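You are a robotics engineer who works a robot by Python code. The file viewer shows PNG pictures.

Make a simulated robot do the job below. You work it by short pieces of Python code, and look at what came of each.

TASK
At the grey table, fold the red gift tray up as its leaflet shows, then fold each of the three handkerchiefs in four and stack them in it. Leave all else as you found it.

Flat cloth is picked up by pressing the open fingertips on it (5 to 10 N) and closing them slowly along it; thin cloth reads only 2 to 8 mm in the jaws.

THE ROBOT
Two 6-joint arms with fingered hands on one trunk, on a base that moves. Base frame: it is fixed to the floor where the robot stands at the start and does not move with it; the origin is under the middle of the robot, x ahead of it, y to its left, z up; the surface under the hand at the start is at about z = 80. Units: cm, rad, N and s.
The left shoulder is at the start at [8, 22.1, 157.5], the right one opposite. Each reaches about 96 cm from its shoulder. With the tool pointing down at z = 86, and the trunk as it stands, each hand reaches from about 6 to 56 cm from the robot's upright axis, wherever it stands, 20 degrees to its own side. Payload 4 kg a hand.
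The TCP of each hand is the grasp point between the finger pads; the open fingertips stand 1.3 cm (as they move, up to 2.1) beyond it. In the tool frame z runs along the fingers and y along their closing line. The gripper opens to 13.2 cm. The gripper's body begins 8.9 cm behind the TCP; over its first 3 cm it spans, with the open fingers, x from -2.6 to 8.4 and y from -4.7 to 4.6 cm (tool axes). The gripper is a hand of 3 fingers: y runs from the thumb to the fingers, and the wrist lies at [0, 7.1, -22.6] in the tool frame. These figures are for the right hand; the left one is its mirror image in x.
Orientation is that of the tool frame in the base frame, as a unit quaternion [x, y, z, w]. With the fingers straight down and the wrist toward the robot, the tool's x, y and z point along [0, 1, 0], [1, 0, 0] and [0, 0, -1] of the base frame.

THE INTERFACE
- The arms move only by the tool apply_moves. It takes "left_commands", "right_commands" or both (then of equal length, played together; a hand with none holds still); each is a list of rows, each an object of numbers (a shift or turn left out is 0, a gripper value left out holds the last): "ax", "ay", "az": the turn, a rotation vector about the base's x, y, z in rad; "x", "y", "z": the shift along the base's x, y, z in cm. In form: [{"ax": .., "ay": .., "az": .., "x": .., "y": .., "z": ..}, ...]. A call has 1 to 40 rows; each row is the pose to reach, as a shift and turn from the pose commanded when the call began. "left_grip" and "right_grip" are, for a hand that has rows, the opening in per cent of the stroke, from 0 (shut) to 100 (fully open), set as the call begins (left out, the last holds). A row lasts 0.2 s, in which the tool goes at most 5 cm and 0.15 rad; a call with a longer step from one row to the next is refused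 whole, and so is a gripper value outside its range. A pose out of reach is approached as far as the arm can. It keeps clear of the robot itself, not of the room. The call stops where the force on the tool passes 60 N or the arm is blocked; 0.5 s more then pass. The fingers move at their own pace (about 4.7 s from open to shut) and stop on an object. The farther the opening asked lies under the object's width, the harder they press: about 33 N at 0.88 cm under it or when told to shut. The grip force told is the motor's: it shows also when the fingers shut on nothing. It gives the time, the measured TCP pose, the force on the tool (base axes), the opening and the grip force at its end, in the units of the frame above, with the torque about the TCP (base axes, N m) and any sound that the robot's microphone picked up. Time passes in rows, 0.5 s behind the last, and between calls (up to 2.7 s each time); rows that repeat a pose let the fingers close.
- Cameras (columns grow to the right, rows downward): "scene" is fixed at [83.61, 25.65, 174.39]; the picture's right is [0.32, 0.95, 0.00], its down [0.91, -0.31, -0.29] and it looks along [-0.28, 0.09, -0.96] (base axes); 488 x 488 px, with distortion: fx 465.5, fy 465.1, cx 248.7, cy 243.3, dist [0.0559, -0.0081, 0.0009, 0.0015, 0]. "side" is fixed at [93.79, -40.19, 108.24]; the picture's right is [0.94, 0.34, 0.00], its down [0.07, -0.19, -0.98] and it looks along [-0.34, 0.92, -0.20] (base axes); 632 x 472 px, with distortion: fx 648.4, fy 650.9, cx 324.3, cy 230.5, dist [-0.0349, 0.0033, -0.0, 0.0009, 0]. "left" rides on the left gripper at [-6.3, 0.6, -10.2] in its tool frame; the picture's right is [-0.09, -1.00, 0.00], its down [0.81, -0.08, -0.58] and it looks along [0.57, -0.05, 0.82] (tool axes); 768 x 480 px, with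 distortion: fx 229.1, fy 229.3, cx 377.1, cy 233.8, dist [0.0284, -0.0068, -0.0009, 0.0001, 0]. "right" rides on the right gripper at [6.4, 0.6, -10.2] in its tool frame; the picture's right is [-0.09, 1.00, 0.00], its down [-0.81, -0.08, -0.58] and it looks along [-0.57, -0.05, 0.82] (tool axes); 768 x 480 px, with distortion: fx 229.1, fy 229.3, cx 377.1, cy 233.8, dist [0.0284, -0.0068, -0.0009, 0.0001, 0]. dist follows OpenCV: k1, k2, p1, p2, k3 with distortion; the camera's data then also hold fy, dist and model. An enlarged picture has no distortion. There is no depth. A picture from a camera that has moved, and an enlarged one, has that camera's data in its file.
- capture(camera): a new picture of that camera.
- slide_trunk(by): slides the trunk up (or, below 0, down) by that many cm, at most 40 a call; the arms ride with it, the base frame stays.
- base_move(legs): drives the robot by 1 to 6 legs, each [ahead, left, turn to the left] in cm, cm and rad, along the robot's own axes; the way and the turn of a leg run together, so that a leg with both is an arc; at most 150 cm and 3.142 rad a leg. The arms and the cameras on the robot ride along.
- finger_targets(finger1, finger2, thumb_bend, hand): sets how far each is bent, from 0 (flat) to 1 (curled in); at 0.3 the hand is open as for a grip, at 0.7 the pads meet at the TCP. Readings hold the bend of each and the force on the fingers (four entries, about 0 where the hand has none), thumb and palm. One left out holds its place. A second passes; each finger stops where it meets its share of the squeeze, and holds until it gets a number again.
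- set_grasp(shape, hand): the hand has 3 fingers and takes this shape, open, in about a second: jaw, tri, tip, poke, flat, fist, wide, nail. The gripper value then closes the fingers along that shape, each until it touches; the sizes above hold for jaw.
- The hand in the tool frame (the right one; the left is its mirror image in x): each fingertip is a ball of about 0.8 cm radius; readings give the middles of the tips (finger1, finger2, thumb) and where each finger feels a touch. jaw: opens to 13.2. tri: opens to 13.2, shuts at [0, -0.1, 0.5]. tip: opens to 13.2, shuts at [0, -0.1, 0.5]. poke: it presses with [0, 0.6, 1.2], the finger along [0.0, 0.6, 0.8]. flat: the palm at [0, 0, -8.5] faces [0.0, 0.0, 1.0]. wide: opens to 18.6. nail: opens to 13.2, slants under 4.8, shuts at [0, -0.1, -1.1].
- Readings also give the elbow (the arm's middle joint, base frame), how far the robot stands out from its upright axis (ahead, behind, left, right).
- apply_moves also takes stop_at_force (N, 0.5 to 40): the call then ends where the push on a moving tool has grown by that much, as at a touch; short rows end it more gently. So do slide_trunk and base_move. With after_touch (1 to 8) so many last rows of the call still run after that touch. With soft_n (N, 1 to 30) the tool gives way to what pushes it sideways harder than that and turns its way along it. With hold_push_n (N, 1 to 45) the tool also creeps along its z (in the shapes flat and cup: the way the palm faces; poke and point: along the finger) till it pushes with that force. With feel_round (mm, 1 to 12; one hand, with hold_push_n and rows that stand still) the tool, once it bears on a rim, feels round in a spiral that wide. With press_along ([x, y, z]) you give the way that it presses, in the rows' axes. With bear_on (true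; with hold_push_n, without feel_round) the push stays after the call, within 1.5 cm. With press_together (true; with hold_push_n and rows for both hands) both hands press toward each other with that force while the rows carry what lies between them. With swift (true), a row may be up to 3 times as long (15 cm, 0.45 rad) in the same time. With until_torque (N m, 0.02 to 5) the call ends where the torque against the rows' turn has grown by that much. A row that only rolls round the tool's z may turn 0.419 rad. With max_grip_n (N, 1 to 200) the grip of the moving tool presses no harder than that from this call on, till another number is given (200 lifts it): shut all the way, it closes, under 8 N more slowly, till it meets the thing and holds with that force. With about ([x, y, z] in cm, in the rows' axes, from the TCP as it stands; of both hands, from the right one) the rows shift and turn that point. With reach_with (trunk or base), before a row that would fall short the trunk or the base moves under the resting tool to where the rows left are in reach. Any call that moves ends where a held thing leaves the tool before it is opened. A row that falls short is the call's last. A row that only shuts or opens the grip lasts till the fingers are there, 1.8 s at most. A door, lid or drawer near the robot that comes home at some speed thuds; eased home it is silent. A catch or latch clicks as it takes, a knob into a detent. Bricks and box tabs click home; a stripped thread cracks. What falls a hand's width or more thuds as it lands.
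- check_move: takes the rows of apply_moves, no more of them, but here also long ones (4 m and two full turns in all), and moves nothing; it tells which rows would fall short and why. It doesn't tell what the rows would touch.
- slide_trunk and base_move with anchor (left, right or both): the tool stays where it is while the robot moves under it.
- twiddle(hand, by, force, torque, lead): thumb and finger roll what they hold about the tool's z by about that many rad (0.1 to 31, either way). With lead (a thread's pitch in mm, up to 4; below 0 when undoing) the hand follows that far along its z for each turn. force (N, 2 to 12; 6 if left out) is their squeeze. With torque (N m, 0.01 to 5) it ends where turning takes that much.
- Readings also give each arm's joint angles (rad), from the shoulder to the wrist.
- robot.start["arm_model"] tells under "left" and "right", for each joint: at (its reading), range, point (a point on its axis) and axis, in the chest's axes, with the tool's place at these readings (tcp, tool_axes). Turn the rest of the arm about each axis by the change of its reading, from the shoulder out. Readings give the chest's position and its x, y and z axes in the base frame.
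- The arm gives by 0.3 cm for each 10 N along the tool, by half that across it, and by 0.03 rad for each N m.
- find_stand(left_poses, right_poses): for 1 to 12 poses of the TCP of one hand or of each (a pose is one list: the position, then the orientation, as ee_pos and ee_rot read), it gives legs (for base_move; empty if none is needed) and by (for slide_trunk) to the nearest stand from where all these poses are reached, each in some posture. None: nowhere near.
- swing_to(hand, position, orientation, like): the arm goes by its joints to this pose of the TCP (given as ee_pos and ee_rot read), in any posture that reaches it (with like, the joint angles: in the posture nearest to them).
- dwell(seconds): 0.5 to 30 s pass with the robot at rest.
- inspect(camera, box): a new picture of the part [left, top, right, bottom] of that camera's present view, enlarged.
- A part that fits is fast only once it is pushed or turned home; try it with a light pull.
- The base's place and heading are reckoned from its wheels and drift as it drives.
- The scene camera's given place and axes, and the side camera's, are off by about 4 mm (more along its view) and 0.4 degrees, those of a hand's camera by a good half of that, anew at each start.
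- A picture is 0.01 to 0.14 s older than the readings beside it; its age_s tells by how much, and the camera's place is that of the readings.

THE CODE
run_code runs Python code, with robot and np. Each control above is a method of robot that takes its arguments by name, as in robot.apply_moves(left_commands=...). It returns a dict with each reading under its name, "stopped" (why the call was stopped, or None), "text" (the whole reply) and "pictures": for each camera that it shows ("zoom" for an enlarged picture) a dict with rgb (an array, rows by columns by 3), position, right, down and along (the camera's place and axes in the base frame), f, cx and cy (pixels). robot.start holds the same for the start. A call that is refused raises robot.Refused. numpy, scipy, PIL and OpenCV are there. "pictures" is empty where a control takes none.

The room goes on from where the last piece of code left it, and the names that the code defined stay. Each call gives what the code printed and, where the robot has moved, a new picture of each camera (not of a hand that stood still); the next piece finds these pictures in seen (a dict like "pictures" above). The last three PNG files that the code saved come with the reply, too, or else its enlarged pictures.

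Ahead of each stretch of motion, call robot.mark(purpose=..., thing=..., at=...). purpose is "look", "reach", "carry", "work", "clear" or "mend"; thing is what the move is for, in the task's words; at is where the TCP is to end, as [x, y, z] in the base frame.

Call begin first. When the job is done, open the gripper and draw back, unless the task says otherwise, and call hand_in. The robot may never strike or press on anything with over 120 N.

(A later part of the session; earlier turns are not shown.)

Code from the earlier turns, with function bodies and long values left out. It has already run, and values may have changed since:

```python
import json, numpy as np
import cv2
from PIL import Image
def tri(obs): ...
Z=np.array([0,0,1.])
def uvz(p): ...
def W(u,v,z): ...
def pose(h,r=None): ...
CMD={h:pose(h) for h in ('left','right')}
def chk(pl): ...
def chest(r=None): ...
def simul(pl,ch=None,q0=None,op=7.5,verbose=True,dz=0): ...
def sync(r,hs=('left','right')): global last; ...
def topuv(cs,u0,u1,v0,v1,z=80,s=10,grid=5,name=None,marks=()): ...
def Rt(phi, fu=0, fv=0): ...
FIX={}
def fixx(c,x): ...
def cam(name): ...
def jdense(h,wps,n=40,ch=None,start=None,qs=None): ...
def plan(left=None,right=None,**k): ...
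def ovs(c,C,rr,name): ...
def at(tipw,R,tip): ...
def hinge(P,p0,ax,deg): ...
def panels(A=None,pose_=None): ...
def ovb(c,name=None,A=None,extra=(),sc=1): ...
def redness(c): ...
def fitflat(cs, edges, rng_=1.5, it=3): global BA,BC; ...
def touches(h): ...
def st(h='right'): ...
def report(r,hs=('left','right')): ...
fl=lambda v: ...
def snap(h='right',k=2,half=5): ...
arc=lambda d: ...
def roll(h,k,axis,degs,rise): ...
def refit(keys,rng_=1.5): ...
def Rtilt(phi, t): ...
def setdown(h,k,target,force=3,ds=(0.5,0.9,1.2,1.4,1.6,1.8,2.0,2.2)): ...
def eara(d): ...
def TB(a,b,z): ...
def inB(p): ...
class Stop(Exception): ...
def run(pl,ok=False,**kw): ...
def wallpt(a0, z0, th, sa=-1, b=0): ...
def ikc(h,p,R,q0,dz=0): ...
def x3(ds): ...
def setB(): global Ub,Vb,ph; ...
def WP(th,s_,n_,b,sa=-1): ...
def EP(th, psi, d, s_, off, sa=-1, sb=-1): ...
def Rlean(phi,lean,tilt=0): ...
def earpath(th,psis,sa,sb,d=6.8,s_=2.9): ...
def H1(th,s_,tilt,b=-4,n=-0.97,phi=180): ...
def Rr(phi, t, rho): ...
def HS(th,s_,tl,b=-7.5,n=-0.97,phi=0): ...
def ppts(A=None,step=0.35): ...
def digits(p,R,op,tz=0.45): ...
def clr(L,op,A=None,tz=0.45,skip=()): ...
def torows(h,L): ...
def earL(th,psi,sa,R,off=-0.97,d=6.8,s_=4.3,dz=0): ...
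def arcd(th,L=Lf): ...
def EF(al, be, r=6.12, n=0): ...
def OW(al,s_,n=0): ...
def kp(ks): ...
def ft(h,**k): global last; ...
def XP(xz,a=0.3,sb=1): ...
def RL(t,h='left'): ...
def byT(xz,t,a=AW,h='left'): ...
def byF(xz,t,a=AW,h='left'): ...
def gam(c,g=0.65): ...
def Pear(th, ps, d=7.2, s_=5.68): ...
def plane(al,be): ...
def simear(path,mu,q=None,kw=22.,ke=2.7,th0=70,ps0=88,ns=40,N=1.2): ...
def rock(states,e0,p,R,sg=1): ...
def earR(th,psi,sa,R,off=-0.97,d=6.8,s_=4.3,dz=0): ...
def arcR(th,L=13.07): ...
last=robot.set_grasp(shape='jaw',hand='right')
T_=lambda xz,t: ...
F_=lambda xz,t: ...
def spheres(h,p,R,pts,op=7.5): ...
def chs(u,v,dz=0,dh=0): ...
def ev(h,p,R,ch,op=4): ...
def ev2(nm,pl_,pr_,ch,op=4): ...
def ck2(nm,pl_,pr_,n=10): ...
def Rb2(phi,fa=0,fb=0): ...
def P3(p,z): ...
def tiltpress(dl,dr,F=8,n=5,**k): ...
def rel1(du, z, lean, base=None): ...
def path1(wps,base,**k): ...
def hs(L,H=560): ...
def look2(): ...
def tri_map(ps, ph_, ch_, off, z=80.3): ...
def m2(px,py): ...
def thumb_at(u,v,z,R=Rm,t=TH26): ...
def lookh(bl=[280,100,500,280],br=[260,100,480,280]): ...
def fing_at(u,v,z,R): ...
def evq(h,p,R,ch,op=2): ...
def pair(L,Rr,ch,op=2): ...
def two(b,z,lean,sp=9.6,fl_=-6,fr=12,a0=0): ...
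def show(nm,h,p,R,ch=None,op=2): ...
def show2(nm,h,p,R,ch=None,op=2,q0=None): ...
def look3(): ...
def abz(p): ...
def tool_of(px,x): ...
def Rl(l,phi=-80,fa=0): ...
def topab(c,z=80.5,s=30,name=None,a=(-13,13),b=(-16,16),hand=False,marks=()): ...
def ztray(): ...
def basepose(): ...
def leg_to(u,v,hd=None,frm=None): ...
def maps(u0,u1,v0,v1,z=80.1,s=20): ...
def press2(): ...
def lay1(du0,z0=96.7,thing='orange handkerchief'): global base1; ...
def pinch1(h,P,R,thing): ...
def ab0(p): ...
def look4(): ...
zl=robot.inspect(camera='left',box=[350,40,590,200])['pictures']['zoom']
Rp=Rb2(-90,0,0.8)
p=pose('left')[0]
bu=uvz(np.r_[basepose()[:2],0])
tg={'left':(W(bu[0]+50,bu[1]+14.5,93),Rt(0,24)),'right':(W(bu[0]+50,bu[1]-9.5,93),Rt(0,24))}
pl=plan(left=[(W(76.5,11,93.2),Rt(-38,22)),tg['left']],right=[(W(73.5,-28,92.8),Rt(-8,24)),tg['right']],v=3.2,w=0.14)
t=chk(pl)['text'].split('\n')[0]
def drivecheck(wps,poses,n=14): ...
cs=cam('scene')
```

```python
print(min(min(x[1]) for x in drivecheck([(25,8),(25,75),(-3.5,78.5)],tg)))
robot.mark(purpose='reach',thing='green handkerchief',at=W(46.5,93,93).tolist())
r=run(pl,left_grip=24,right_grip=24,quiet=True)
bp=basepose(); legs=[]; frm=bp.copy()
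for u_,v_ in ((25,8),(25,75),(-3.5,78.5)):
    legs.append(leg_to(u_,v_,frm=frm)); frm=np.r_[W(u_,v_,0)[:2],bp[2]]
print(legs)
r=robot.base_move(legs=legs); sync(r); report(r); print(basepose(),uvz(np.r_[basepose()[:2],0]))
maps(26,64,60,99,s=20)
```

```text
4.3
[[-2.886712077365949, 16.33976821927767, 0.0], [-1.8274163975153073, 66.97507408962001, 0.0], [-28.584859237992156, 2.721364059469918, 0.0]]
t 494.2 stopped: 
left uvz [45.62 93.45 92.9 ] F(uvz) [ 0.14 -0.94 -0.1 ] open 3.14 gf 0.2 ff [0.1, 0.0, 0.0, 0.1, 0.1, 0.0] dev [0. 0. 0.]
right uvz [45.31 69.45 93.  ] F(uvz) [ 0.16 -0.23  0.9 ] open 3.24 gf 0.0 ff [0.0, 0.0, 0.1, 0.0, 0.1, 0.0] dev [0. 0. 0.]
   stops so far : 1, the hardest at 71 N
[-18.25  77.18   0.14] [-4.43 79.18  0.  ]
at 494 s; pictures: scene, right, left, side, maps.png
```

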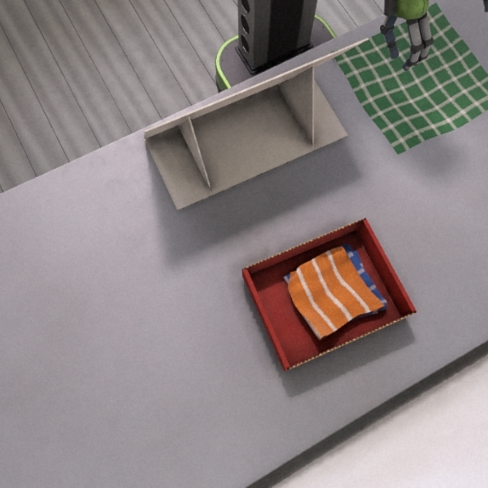

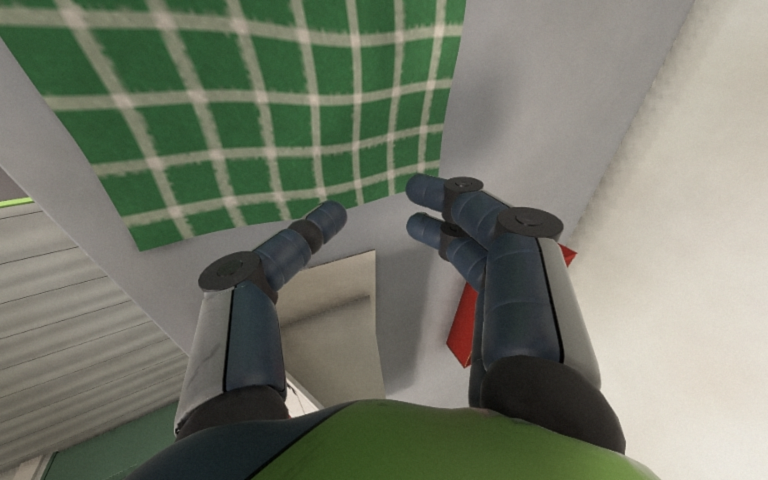

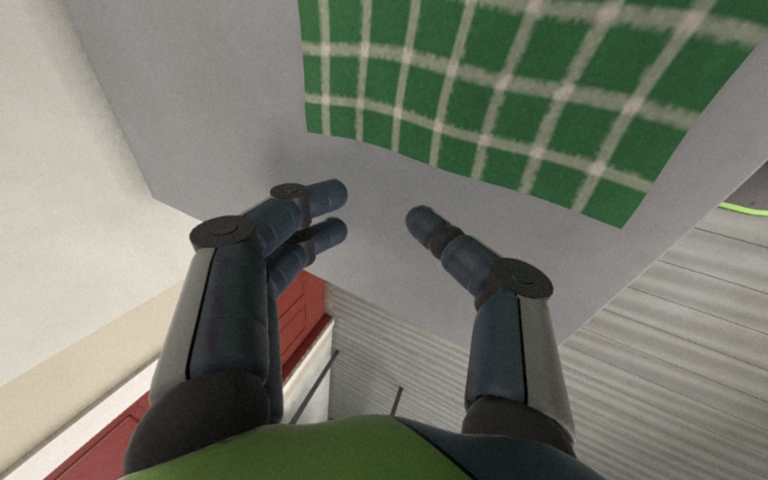

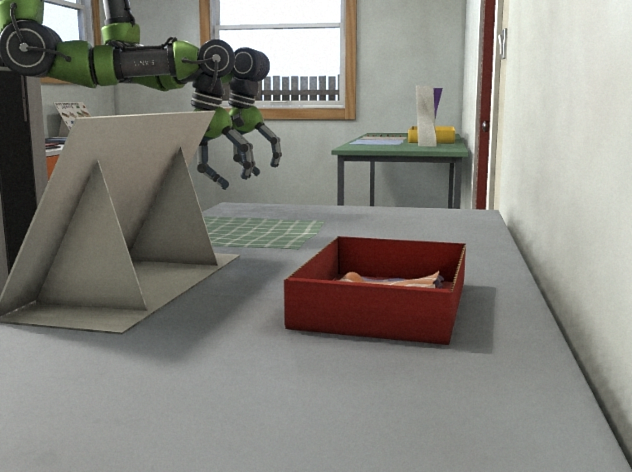

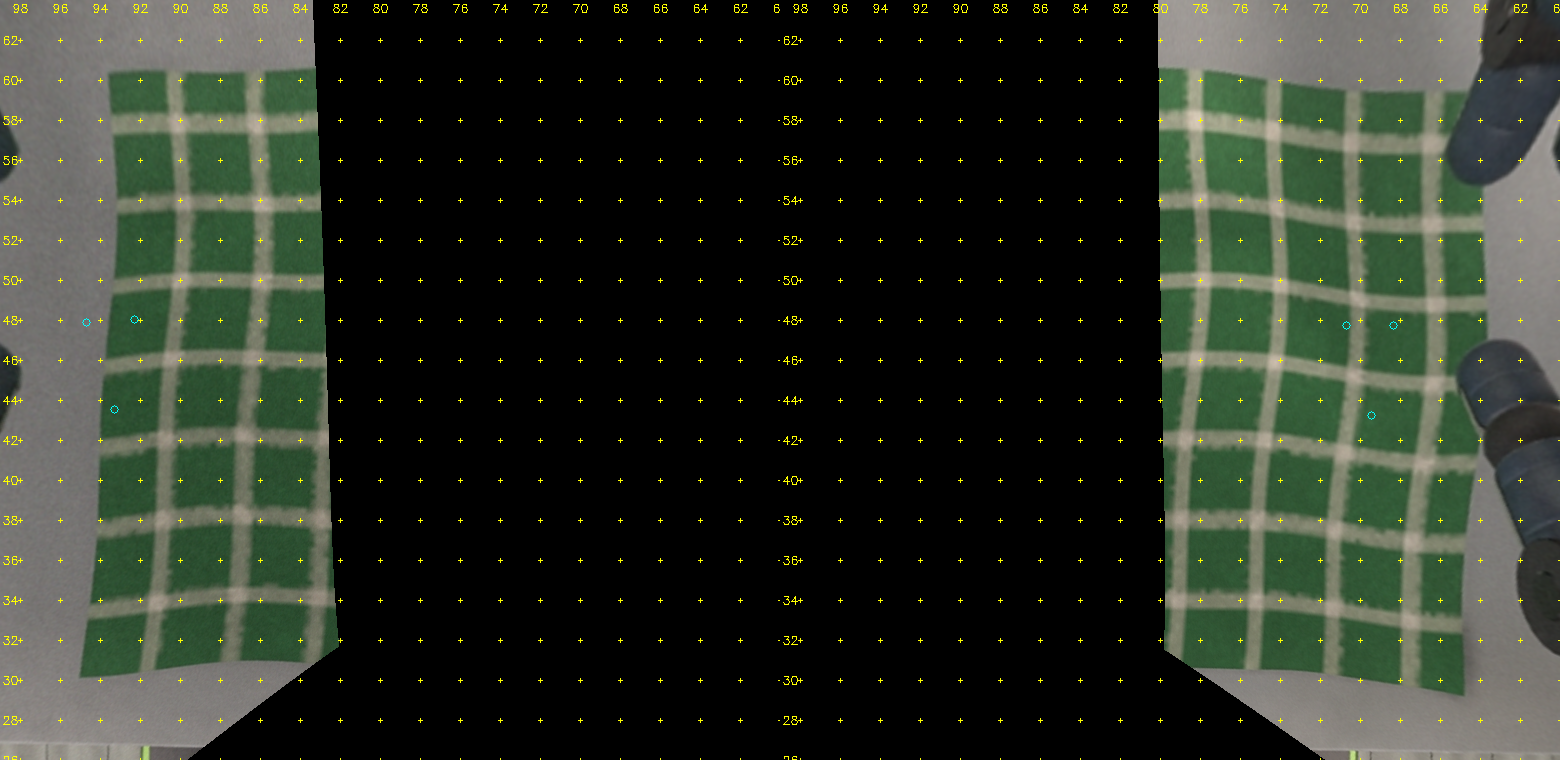

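```python
def resync():
    for h,off in (('left',[-6.3,0.6,-10.2]),('right',[6.4,0.6,-10.2])):
        c=cam(h); p=np.array(c['position'])-CMD[h][1]@np.array(off); print(h,'settle',uvz(p-CMD[h][0])); CMD[h]=(p,CMD[h][1])
resync()
PH=-2.2; PP={'left':np.array([45.45,91.0]),'right':np.array([44.5,66.75])}; RR={'left':Rt(PH,-1.4),'right':Rt(PH,-1.2)}
def press2():
    pl=plan(**{h:[(P3(PP[h],87.5),Rt(PH,12)),(P3(PP[h],83.2),Rt(PH,1.5)),(P3(PP[h],81.7),RR[h])] for h in PP},v=2.0,w=0.1)
    o=simul(pl,op=3); t=chk({h:pl[h]+[(P3(PP[h],81.1),RR[h])] for h in pl})['text'].split('\n')[0]; print(t); assert t.startswith('every') and o['right'][1][:,3].min()>2.5
    r=run(pl); m0={h:(np.array(last[h+'_moment']),np.array(last[h+'_contact_force'])) for h in PP}
    for h in PP: CMD[h]=(pose(h)[0],CMD[h][1])
    r=run({h:[(P3(PP[h],81.55),RR[h])]+[(P3(PP[h],81.45),RR[h])]*4 for h in PP},hold_push_n=8,max_grip_n=15)
    for h in PP:
        dM=np.array(last[h+'_moment'])-m0[h][0]; dF=np.array(last[h+'_contact_force'])-m0[h][1]; cp=np.cross(dF,dM)/(dF@dF)*100
        print(h,'dF',uvz(dF),'contact (tool)',(cp@CMD[h][1]).round(1)); st(h)
robot.mark(purpose='reach',thing='green handkerchief',at=P3(PP['left'],81.4).tolist())
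press2(); maps(26,64,60,99,s=20)
```

```text
left settle [-0.02  0.05  0.01]
right settle [ 0.06  0.02 -0.04]
left n 8 ikerr 0.000 margin 0.08 (j5 row 2) stand 25.5 (row 4) wall 45.5 q [-0.17  0.47  0.    0.63  0.13 -1.8   0.19]
right n 8 ikerr 0.000 margin 0.09 (j5 row 2) stand 4.9 (row 7) wall 46.5 q [-0.23  0.48  0.    0.61  0.14 -1.78  0.18]
arm-arm 6.1 (row 0)
every row is in reach
t 496.4 stopped: 
left uvz [45.37 90.92 81.71] F(uvz) [-0.06 -2.02 -0.3 ] open 3.14 gf 0.1 ff [0.0, 0.1, 0.1, 0.1, 0.0, 0.0] dev [-0.08 -0.08  0.01]
right uvz [44.43 66.72 81.73] F(uvz) [ 0.71 -0.02  0.7 ] open 3.24 gf 0.0 ff [0.1, 0.0, 0.1, 0.0, 0.1, 0.0] dev [-0.07 -0.03  0.03]
   stops so far : 1, the hardest at 71 N
t 498.1 stopped: 
left uvz [45.62 90.96 81.5 ] F(uvz) [-2.48 -2.5  10.3 ] open 3.22 gf 0.0 ff [0.1, 0.0, 0.1, 0.0, 0.0, 0.0] dev [0. 0. 0.]
right uvz [44.55 66.73 81.35] F(uvz) [ 1.71 -0.1   3.2 ] open 2.8 gf 0.0 ff [0.0, 0.0, 0.0, 0.0, 0.0, 0.0] dev [0. 0. 0.]
   stops so far : 1, the hardest at 71 N
left dF [-2.42 -0.48 10.6 ] contact (tool) [-0.5  1.3 -0.3]
   tips [[47.92, 89.73, 81.06], [47.91, 92.11, 81.06], [43.12, 90.85, 81.16]] touch [] other F [ 1.71 -0.1   3.2 ]
right dF [ 1.   -0.08  2.5 ] contact (tool) [-0.1  0.3  0.1]
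   tips [[46.46, 67.94, 80.97], [46.39, 65.53, 80.88], [42.71, 66.74, 81.21]] touch [] other F [-2.48 -2.5  10.3 ]
at 498 s; pictures: scene, right, left, side, maps.png
```

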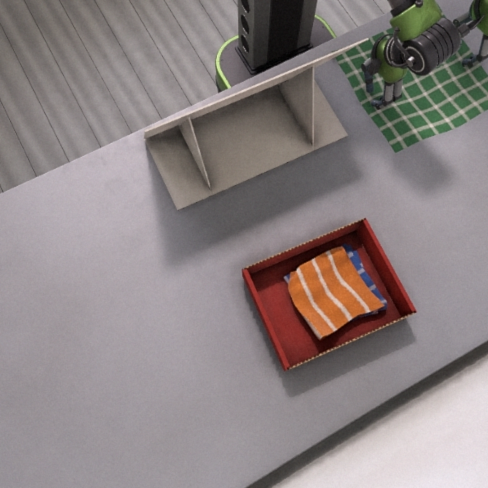

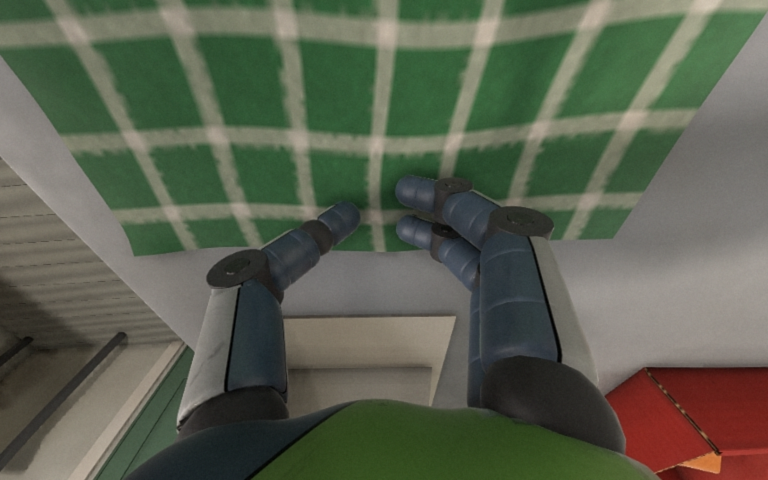

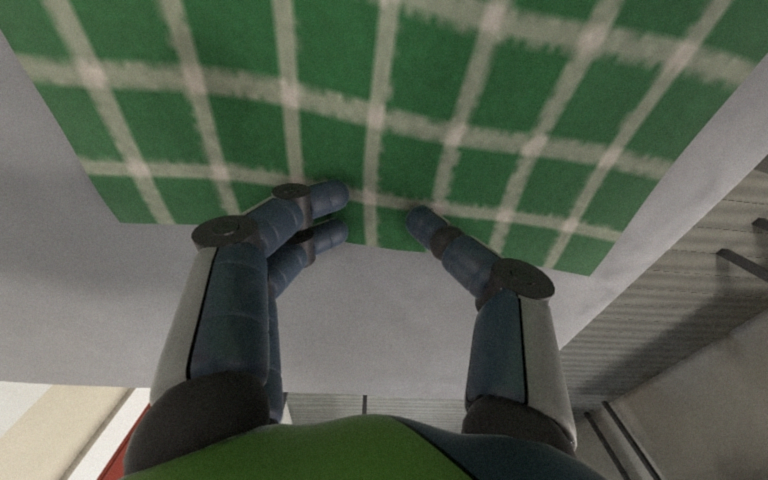

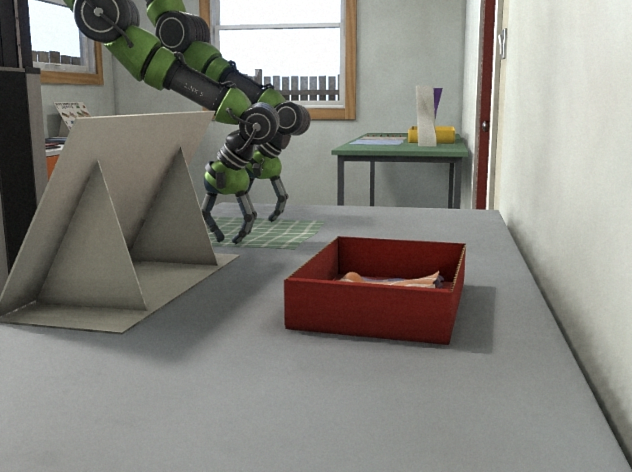

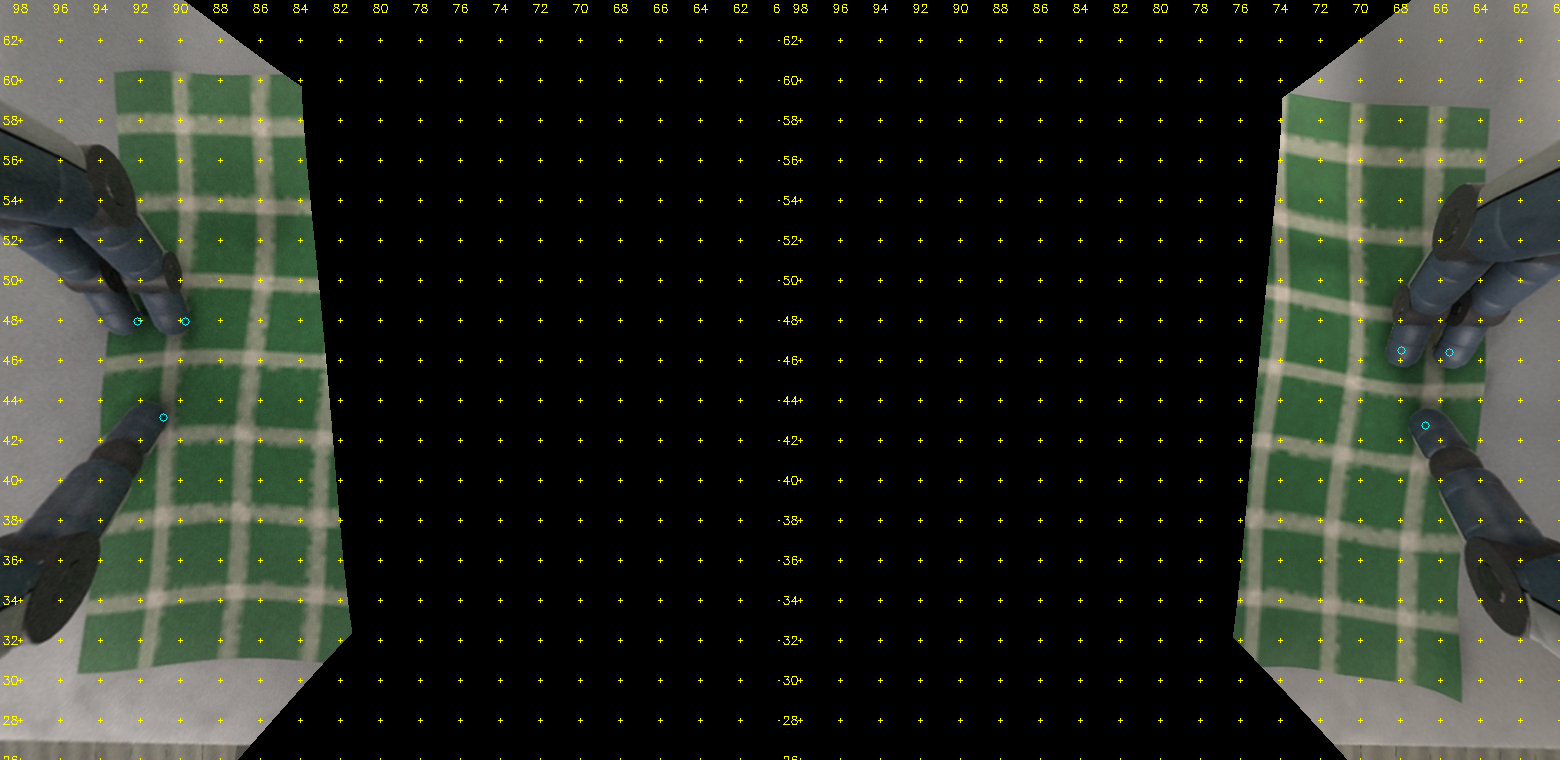

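```python
robot.mark(purpose='work',thing='green handkerchief',at=P3(PP['left'],81.5).tolist())
r=tiltpress(-0.3,0,F=7,n=3); st('left'); st('right')
r=tiltpress(0,0,F=7,n=8,left_grip=0,right_grip=0,ok=True); st('left'); st('right')
maps(26,64,60,99,s=20); lookh([280,60,500,300],[260,60,480,300])
```

```text
t 499.5 stopped: 
left uvz [45.58 90.97 81.55] F(uvz) [-1.39 -2.7   6.7 ] open 3.2 gf 0.1 ff [0.0, 0.0, 0.0, 0.1, 0.0, 0.1] dev [0. 0. 0.]
right uvz [44.57 66.77 81.48] F(uvz) [-0.05  0.31  8.  ] open 3.28 gf 0.1 ff [0.0, 0.0, 0.0, 0.0, 0.0, 0.0] dev [0. 0. 0.]
   stops so far : 1, the hardest at 71 N
   tips [[48.05, 89.74, 80.94], [48.04, 92.12, 81.11], [43.08, 90.86, 81.19]] touch [] other F [-0.05  0.31  8.  ]
   tips [[46.92, 68.01, 81.0], [46.94, 65.61, 80.94], [42.03, 66.75, 81.05]] touch [] other F [-1.39 -2.7   6.7 ]
t 503.6 stopped: 
left uvz [45.59 90.92 81.54] F(uvz) [-0.6  -3.96  5.3 ] open 0.0 gf 15.1 ff [0.0, 0.1, 0.0, 0.0, 0.0, 0.1] dev [0. 0. 0.]
right uvz [44.55 66.83 81.47] F(uvz) [-0.2   2.27  6.5 ] open 0.0 gf 15.2 ff [0.0, 0.1, 0.0, 0.0, 0.0, 0.0] dev [0. 0. 0.]
   stops so far : 1, the hardest at 71 N
   tips [[46.03, 89.72, 80.97], [46.03, 92.07, 81.03], [44.71, 90.95, 81.09]] touch [] other F [-0.2   2.27  6.5 ]
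   tips [[44.98, 68.0, 81.0], [44.86, 65.58, 81.01], [43.84, 66.83, 80.99]] touch [] other F [-0.6  -3.96  5.3 ]
at 504 s; pictures: scene, right, left, side, maps.png, zh.png
```

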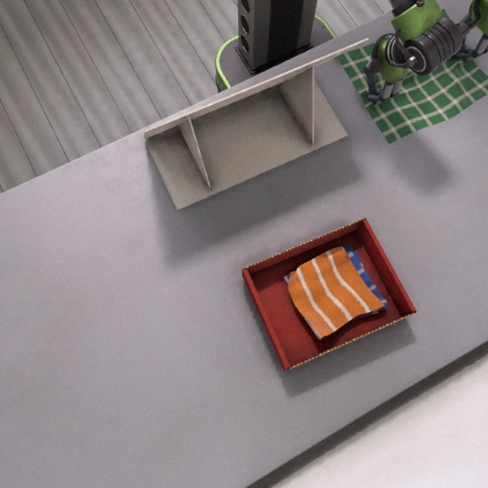

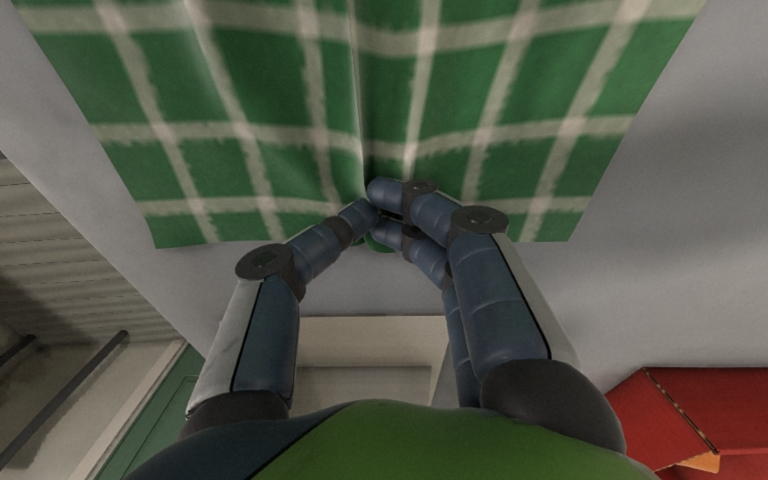

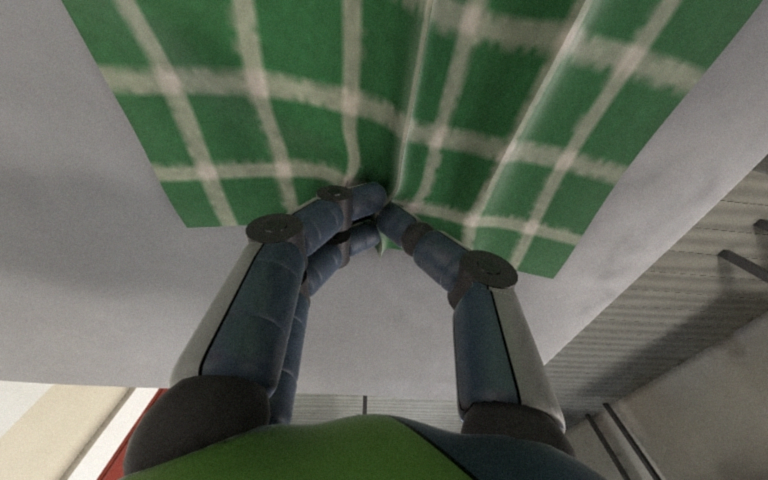

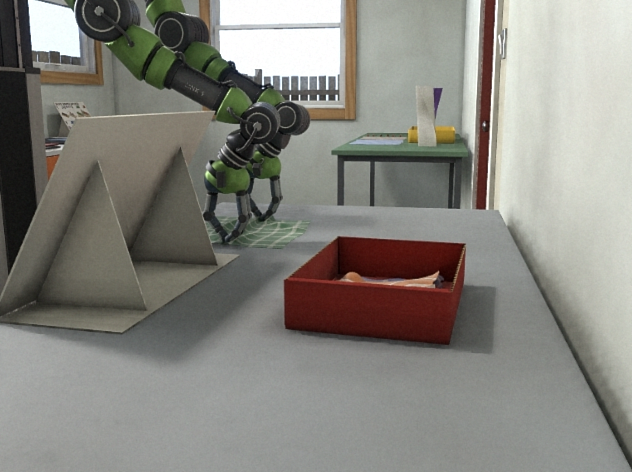

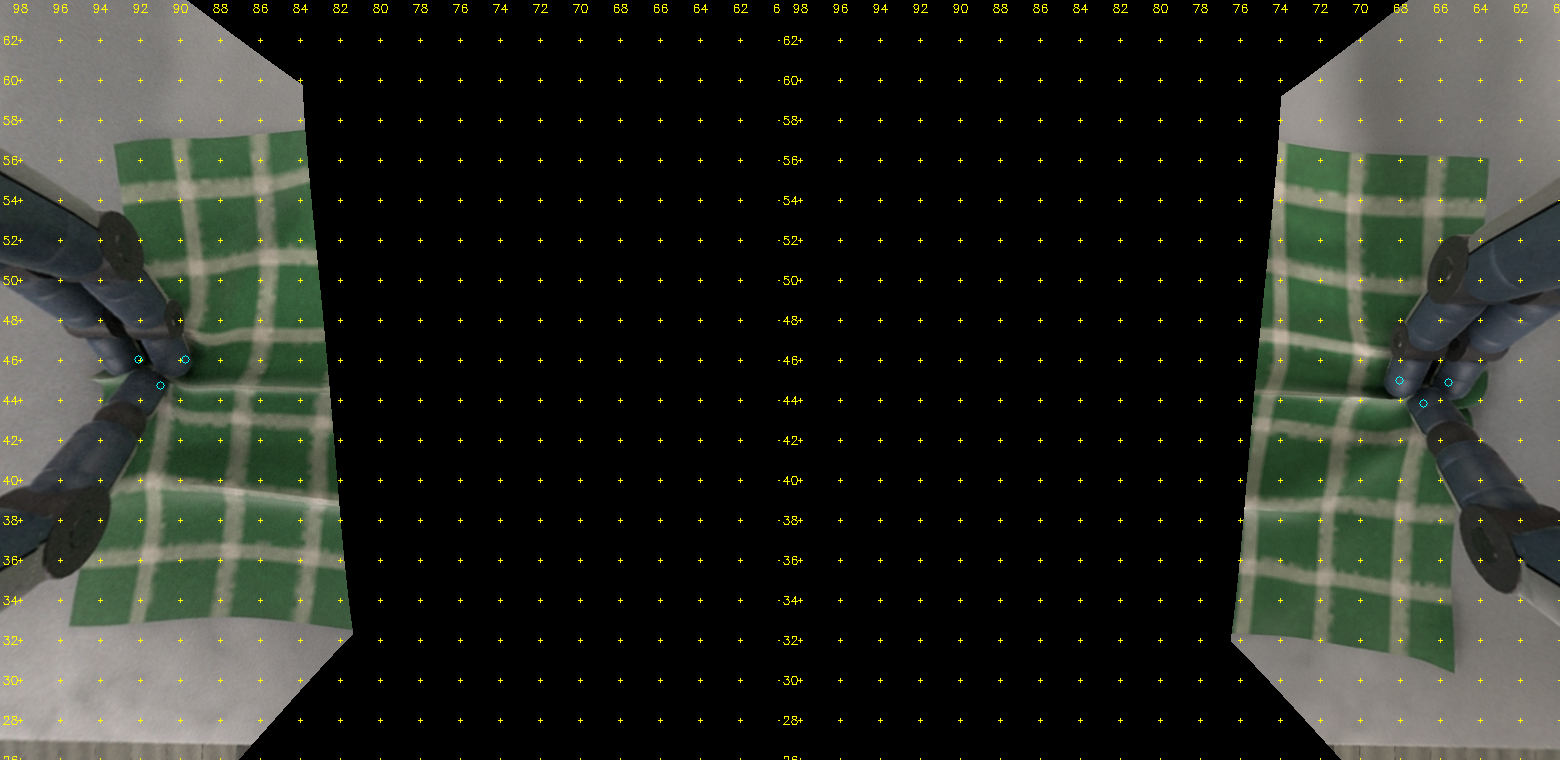

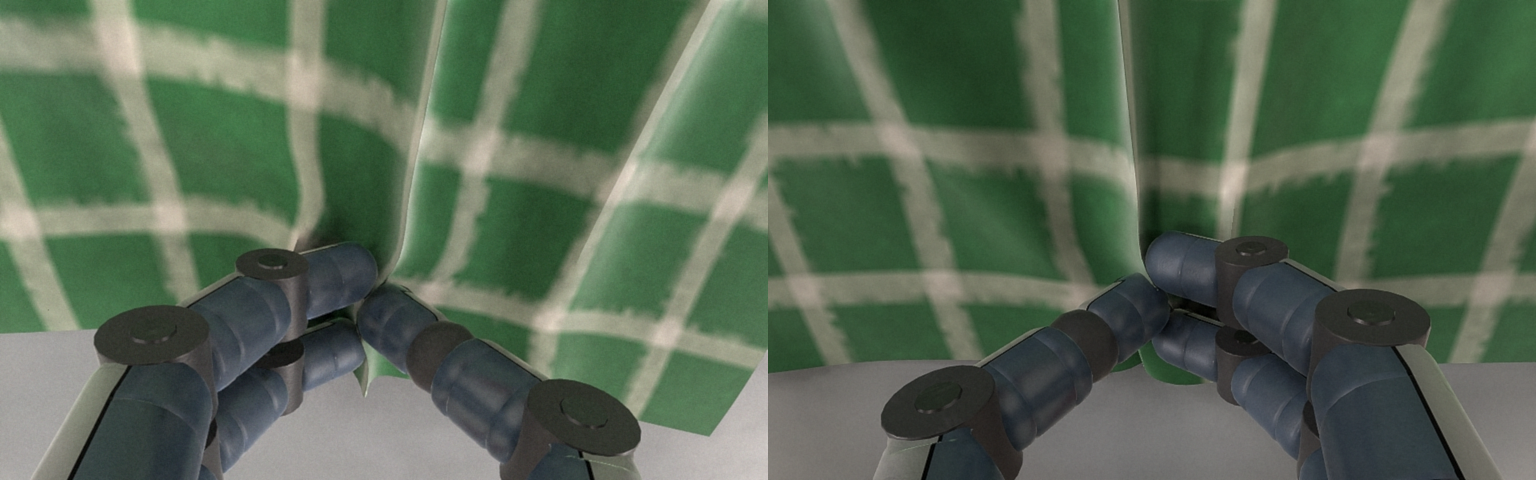

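```python
base1={h:uvz(CMD[h][0])[:2] for h in ('left','right')}
pl=path1([(0,84,2.5),(2.0,89.5,16),(6.5,97.0,29)],base1,v=1.8,w=0.1)
o=simul(pl,op=1); t=chk(pl)['text'].split('\n')[0]; print(t); assert t.startswith('every') and o['right'][1][:,3].min()>2.5
for w in [(1.7,93.2,27),(-2.7,89,27),(-7.5,83.3,27),(-10,84.2,20)]:
    l=rel1(*w,base=base1); ev2(str(w),l['left'],l['right'],chest(),op=3)
robot.mark(purpose='work',thing='green handkerchief',at=pl['left'][-1][0].tolist())
r=run(pl,ok=True); lookh([300,0,560,270],[210,0,470,270])
```

```text
left n 12 ikerr 0.000 margin 0.09 (j5 row 4) stand 25.2 (row 11) wall 45.9 q [-0.21  0.15  0.    1.58  0.04 -1.91  0.25]
right n 12 ikerr 0.000 margin 0.09 (j5 row 4) stand 5.0 (row 0) wall 47.0 q [-0.25  0.16  0.    1.58  0.04 -1.9   0.23]
arm-arm 6.1 (row 2)
every row is in reach
   (1.7, 93.2, 27) l[e0.00 j4 1.61 mg 0.15(j5) cl 25] r[e0.00 j4 1.60 mg 0.15(j5) cl 7] aa 6.1
   (-2.7, 89, 27) l[e0.00 j4 1.60 mg 0.26(j5) cl 26] r[e0.00 j4 1.59 mg 0.26(j5) cl 8] aa 6.1
   (-7.5, 83.3, 27) l[e0.00 j4 1.52 mg 0.44(j5) cl 26] r[e0.00 j4 1.51 mg 0.44(j5) cl 8] aa 6.1
   (-10, 84.2, 20) l[e0.00 j4 1.56 mg 0.28(j5) cl 26] r[e0.00 j4 1.55 mg 0.28(j5) cl 8] aa 6.1
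t 506.5 stopped: 
left uvz [51.97 90.73 96.82] F(uvz) [ 0.43 -3.84 -0.6 ] open 0.0 gf 15.4 ff [0.1, 0.1, 0.0, 0.0, 0.1, 0.1] dev [-0.12  0.06 -0.18]
right uvz [50.88 66.55 96.78] F(uvz) [0.5  2.25 0.7 ] open 0.0 gf 15.1 ff [0.1, 0.0, 0.1, 0.1, 0.0, 0.0] dev [-0.17 -0.03 -0.22]
   stops so far : 1, the hardest at 71 N
at 507 s; pictures: scene, right, left, side, zh.png
```

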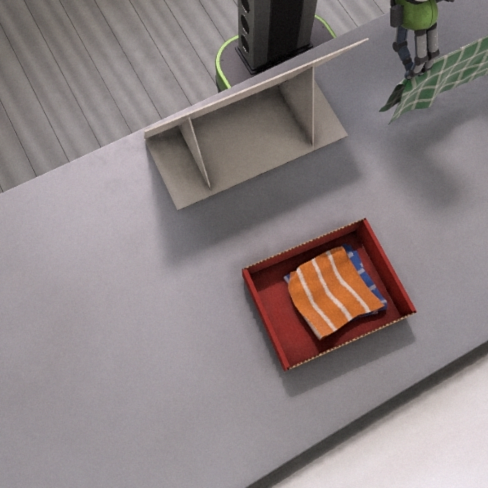

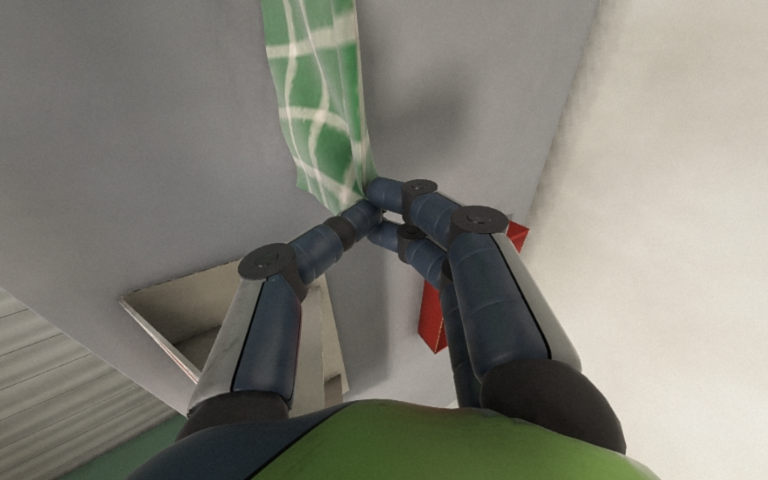

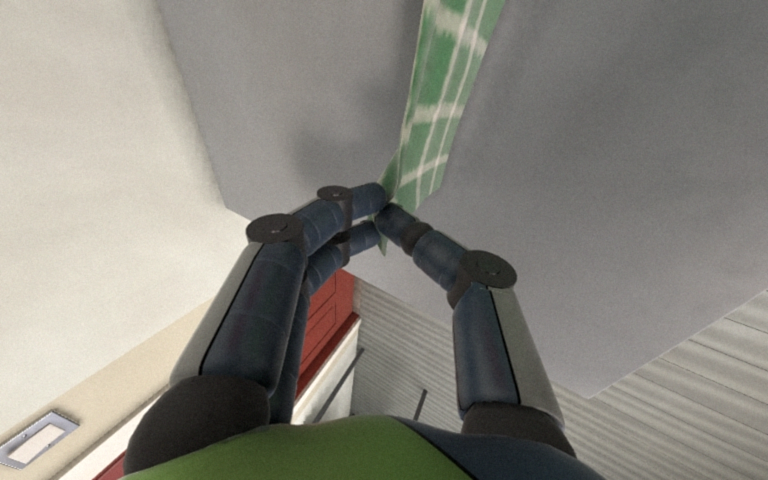

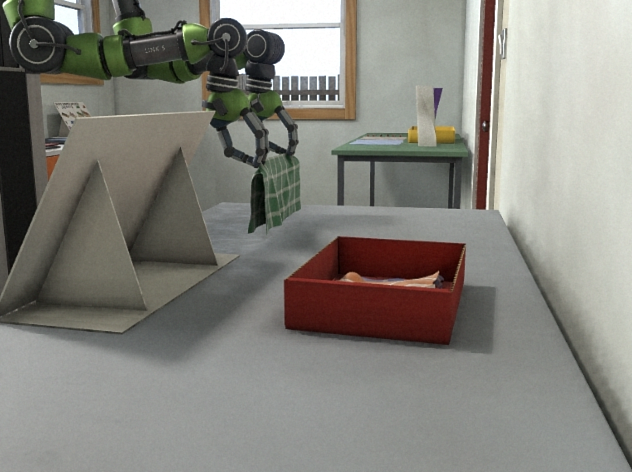

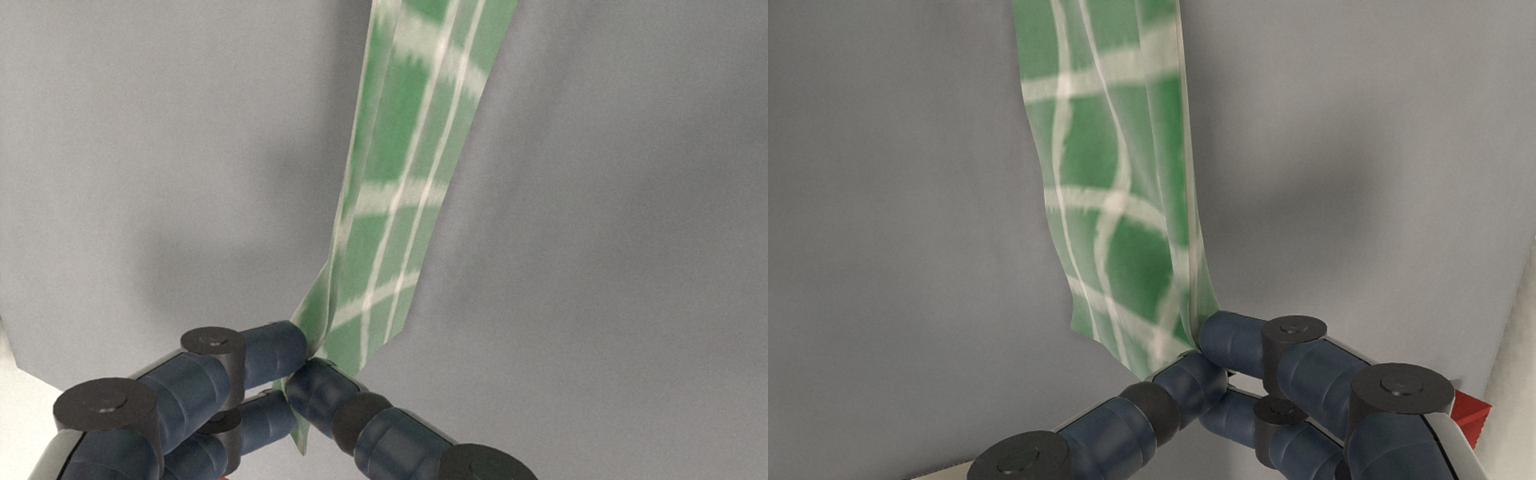

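```python
zs=fixx(robot.inspect(camera='side',box=[215,140,325,250])['pictures']['zoom'],FIX['side']); zc=fixx(robot.inspect(camera='scene',box=[365,30,488,140])['pictures']['zoom'],FIX['scene'])
Image.fromarray(hs([zs['rgb'],zc['rgb']],600)).save('z.png')
cr=cam('right'); cs=cam('scene'); sd=cam('side')
p,e=tri([(cr,(296,186)),(cs,(379,111))]); print('near right corner',uvz(p),e)
p,e=tri([(sd,(267,233)),(cs,(389,124))]); print('far right corner',uvz(p),e)
```

```text
near right corner [49.47 64.63 82.88] [0.17099962126872983, 0.1709996212687175]
far right corner [53.52 64.78 82.96] [0.04239513721794313, 0.0423951372179495]
at 508 s; pictures: z.png
```

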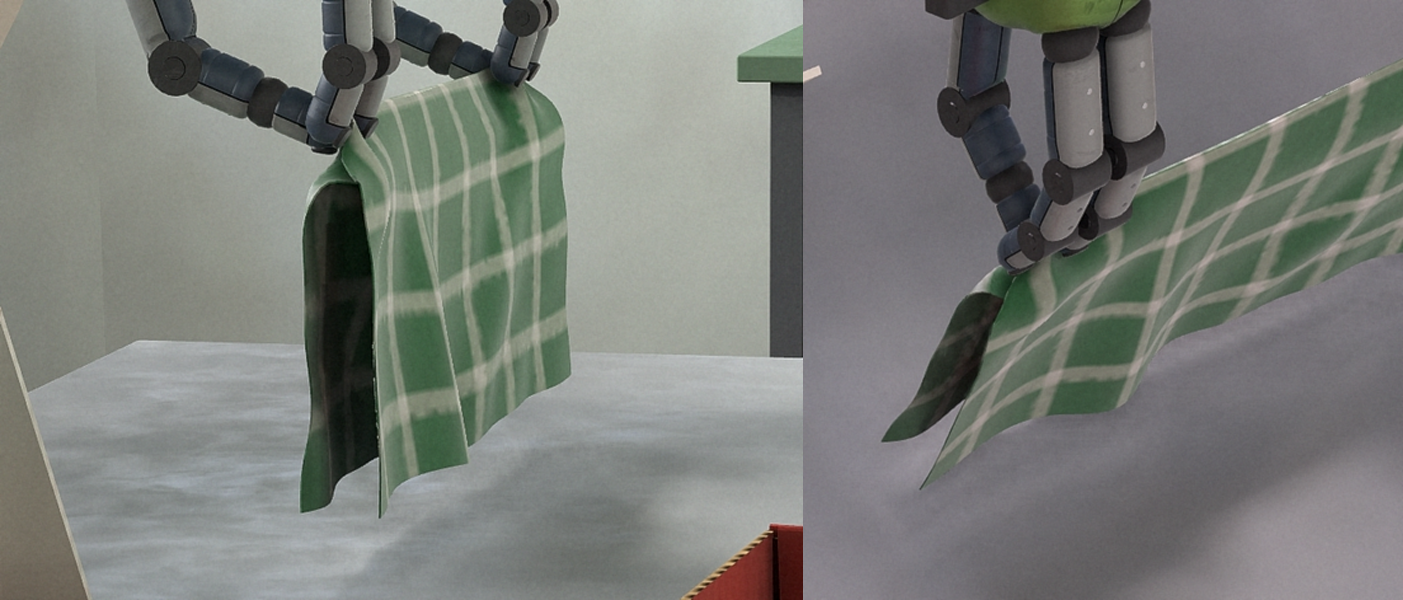

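```python
for h in ('left','right'): CMD[h]=pose(h)
d=np.array([np.cos(np.radians(PH)),np.sin(np.radians(PH))]); base1={h:uvz(CMD[h][0])[:2]-6.5*d for h in ('left','right')}
pl=path1([(4.8,94.3,28),(0.8,92.8,27),(-3.8,88.8,27),(-7.5,84.8,27),(-9.6,83.3,27)],base1,v=1.5,w=0.1)
o=simul(pl,op=1); t=chk(pl)['text'].split('\n')[0]; print(t); assert t.startswith('every') and o['right'][1][:,3].min()>2.5
robot.mark(purpose='work',thing='green handkerchief',at=pl['left'][-1][0].tolist())
r=run(pl,ok=True)
if not r['stopped']:
    pl=path1([(-11.4,83.6,24),(-12.1,84.2,20)],base1,v=0.9,w=0.1); pl={h:[CMD[h]]*3+pl[h] for h in pl}
    robot.mark(purpose='clear',thing='green handkerchief',at=pl['left'][-1][0].tolist())
    r=run(pl,ok=True,left_grip=24,right_grip=24)
maps(26,56,60,99); lookh([260,0,540,300],[230,0,510,300])
```

```text
left n 16 ikerr 0.000 margin 0.11 (j5 row 0) stand 25.1 (row 0) wall 49.0 q [-0.31 -0.21  0.    1.57  0.07 -1.57  0.34]
right n 16 ikerr 0.000 margin 0.11 (j5 row 0) stand 5.7 (row 0) wall 50.0 q [-0.39 -0.2   0.    1.56  0.08 -1.56  0.35]
arm-arm 6.2 (row 0)
every row is in reach
t 511.6 stopped: 
left uvz [35.85 91.34 83.32] F(uvz) [ 0.24 -3.19  0.3 ] open 0.0 gf 15.2 ff [0.0, 0.0, 0.0, 0.0, 0.0, 0.0] dev [-0.03 -0.01  0.02]
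right uvz [34.84 67.17 83.34] F(uvz) [0.59 1.62 1.4 ] open 0.0 gf 14.6 ff [0.0, 0.1, 0.0, 0.0, 0.0, 0.1] dev [0.05 0.   0.04]
   stops so far : 1, the hardest at 71 N
t 514.4 stopped: 
left uvz [33.37 91.48 84.18] F(uvz) [ 0.69 -1.24 -0.3 ] open 3.3 gf 0.1 ff [0.0, 0.1, 0.1, 0.1, 0.0, 0.0] dev [-0.01  0.03 -0.02]
right uvz [32.32 67.19 84.25] F(uvz) [ 0.98 -0.18  1.  ] open 3.18 gf 0.0 ff [0.0, 0.1, 0.1, 0.0, 0.1, 0.0] dev [ 0.03 -0.07  0.05]
   stops so far : 1, the hardest at 71 N
at 514 s; pictures: scene, right, left, side, maps.png, zh.png
```

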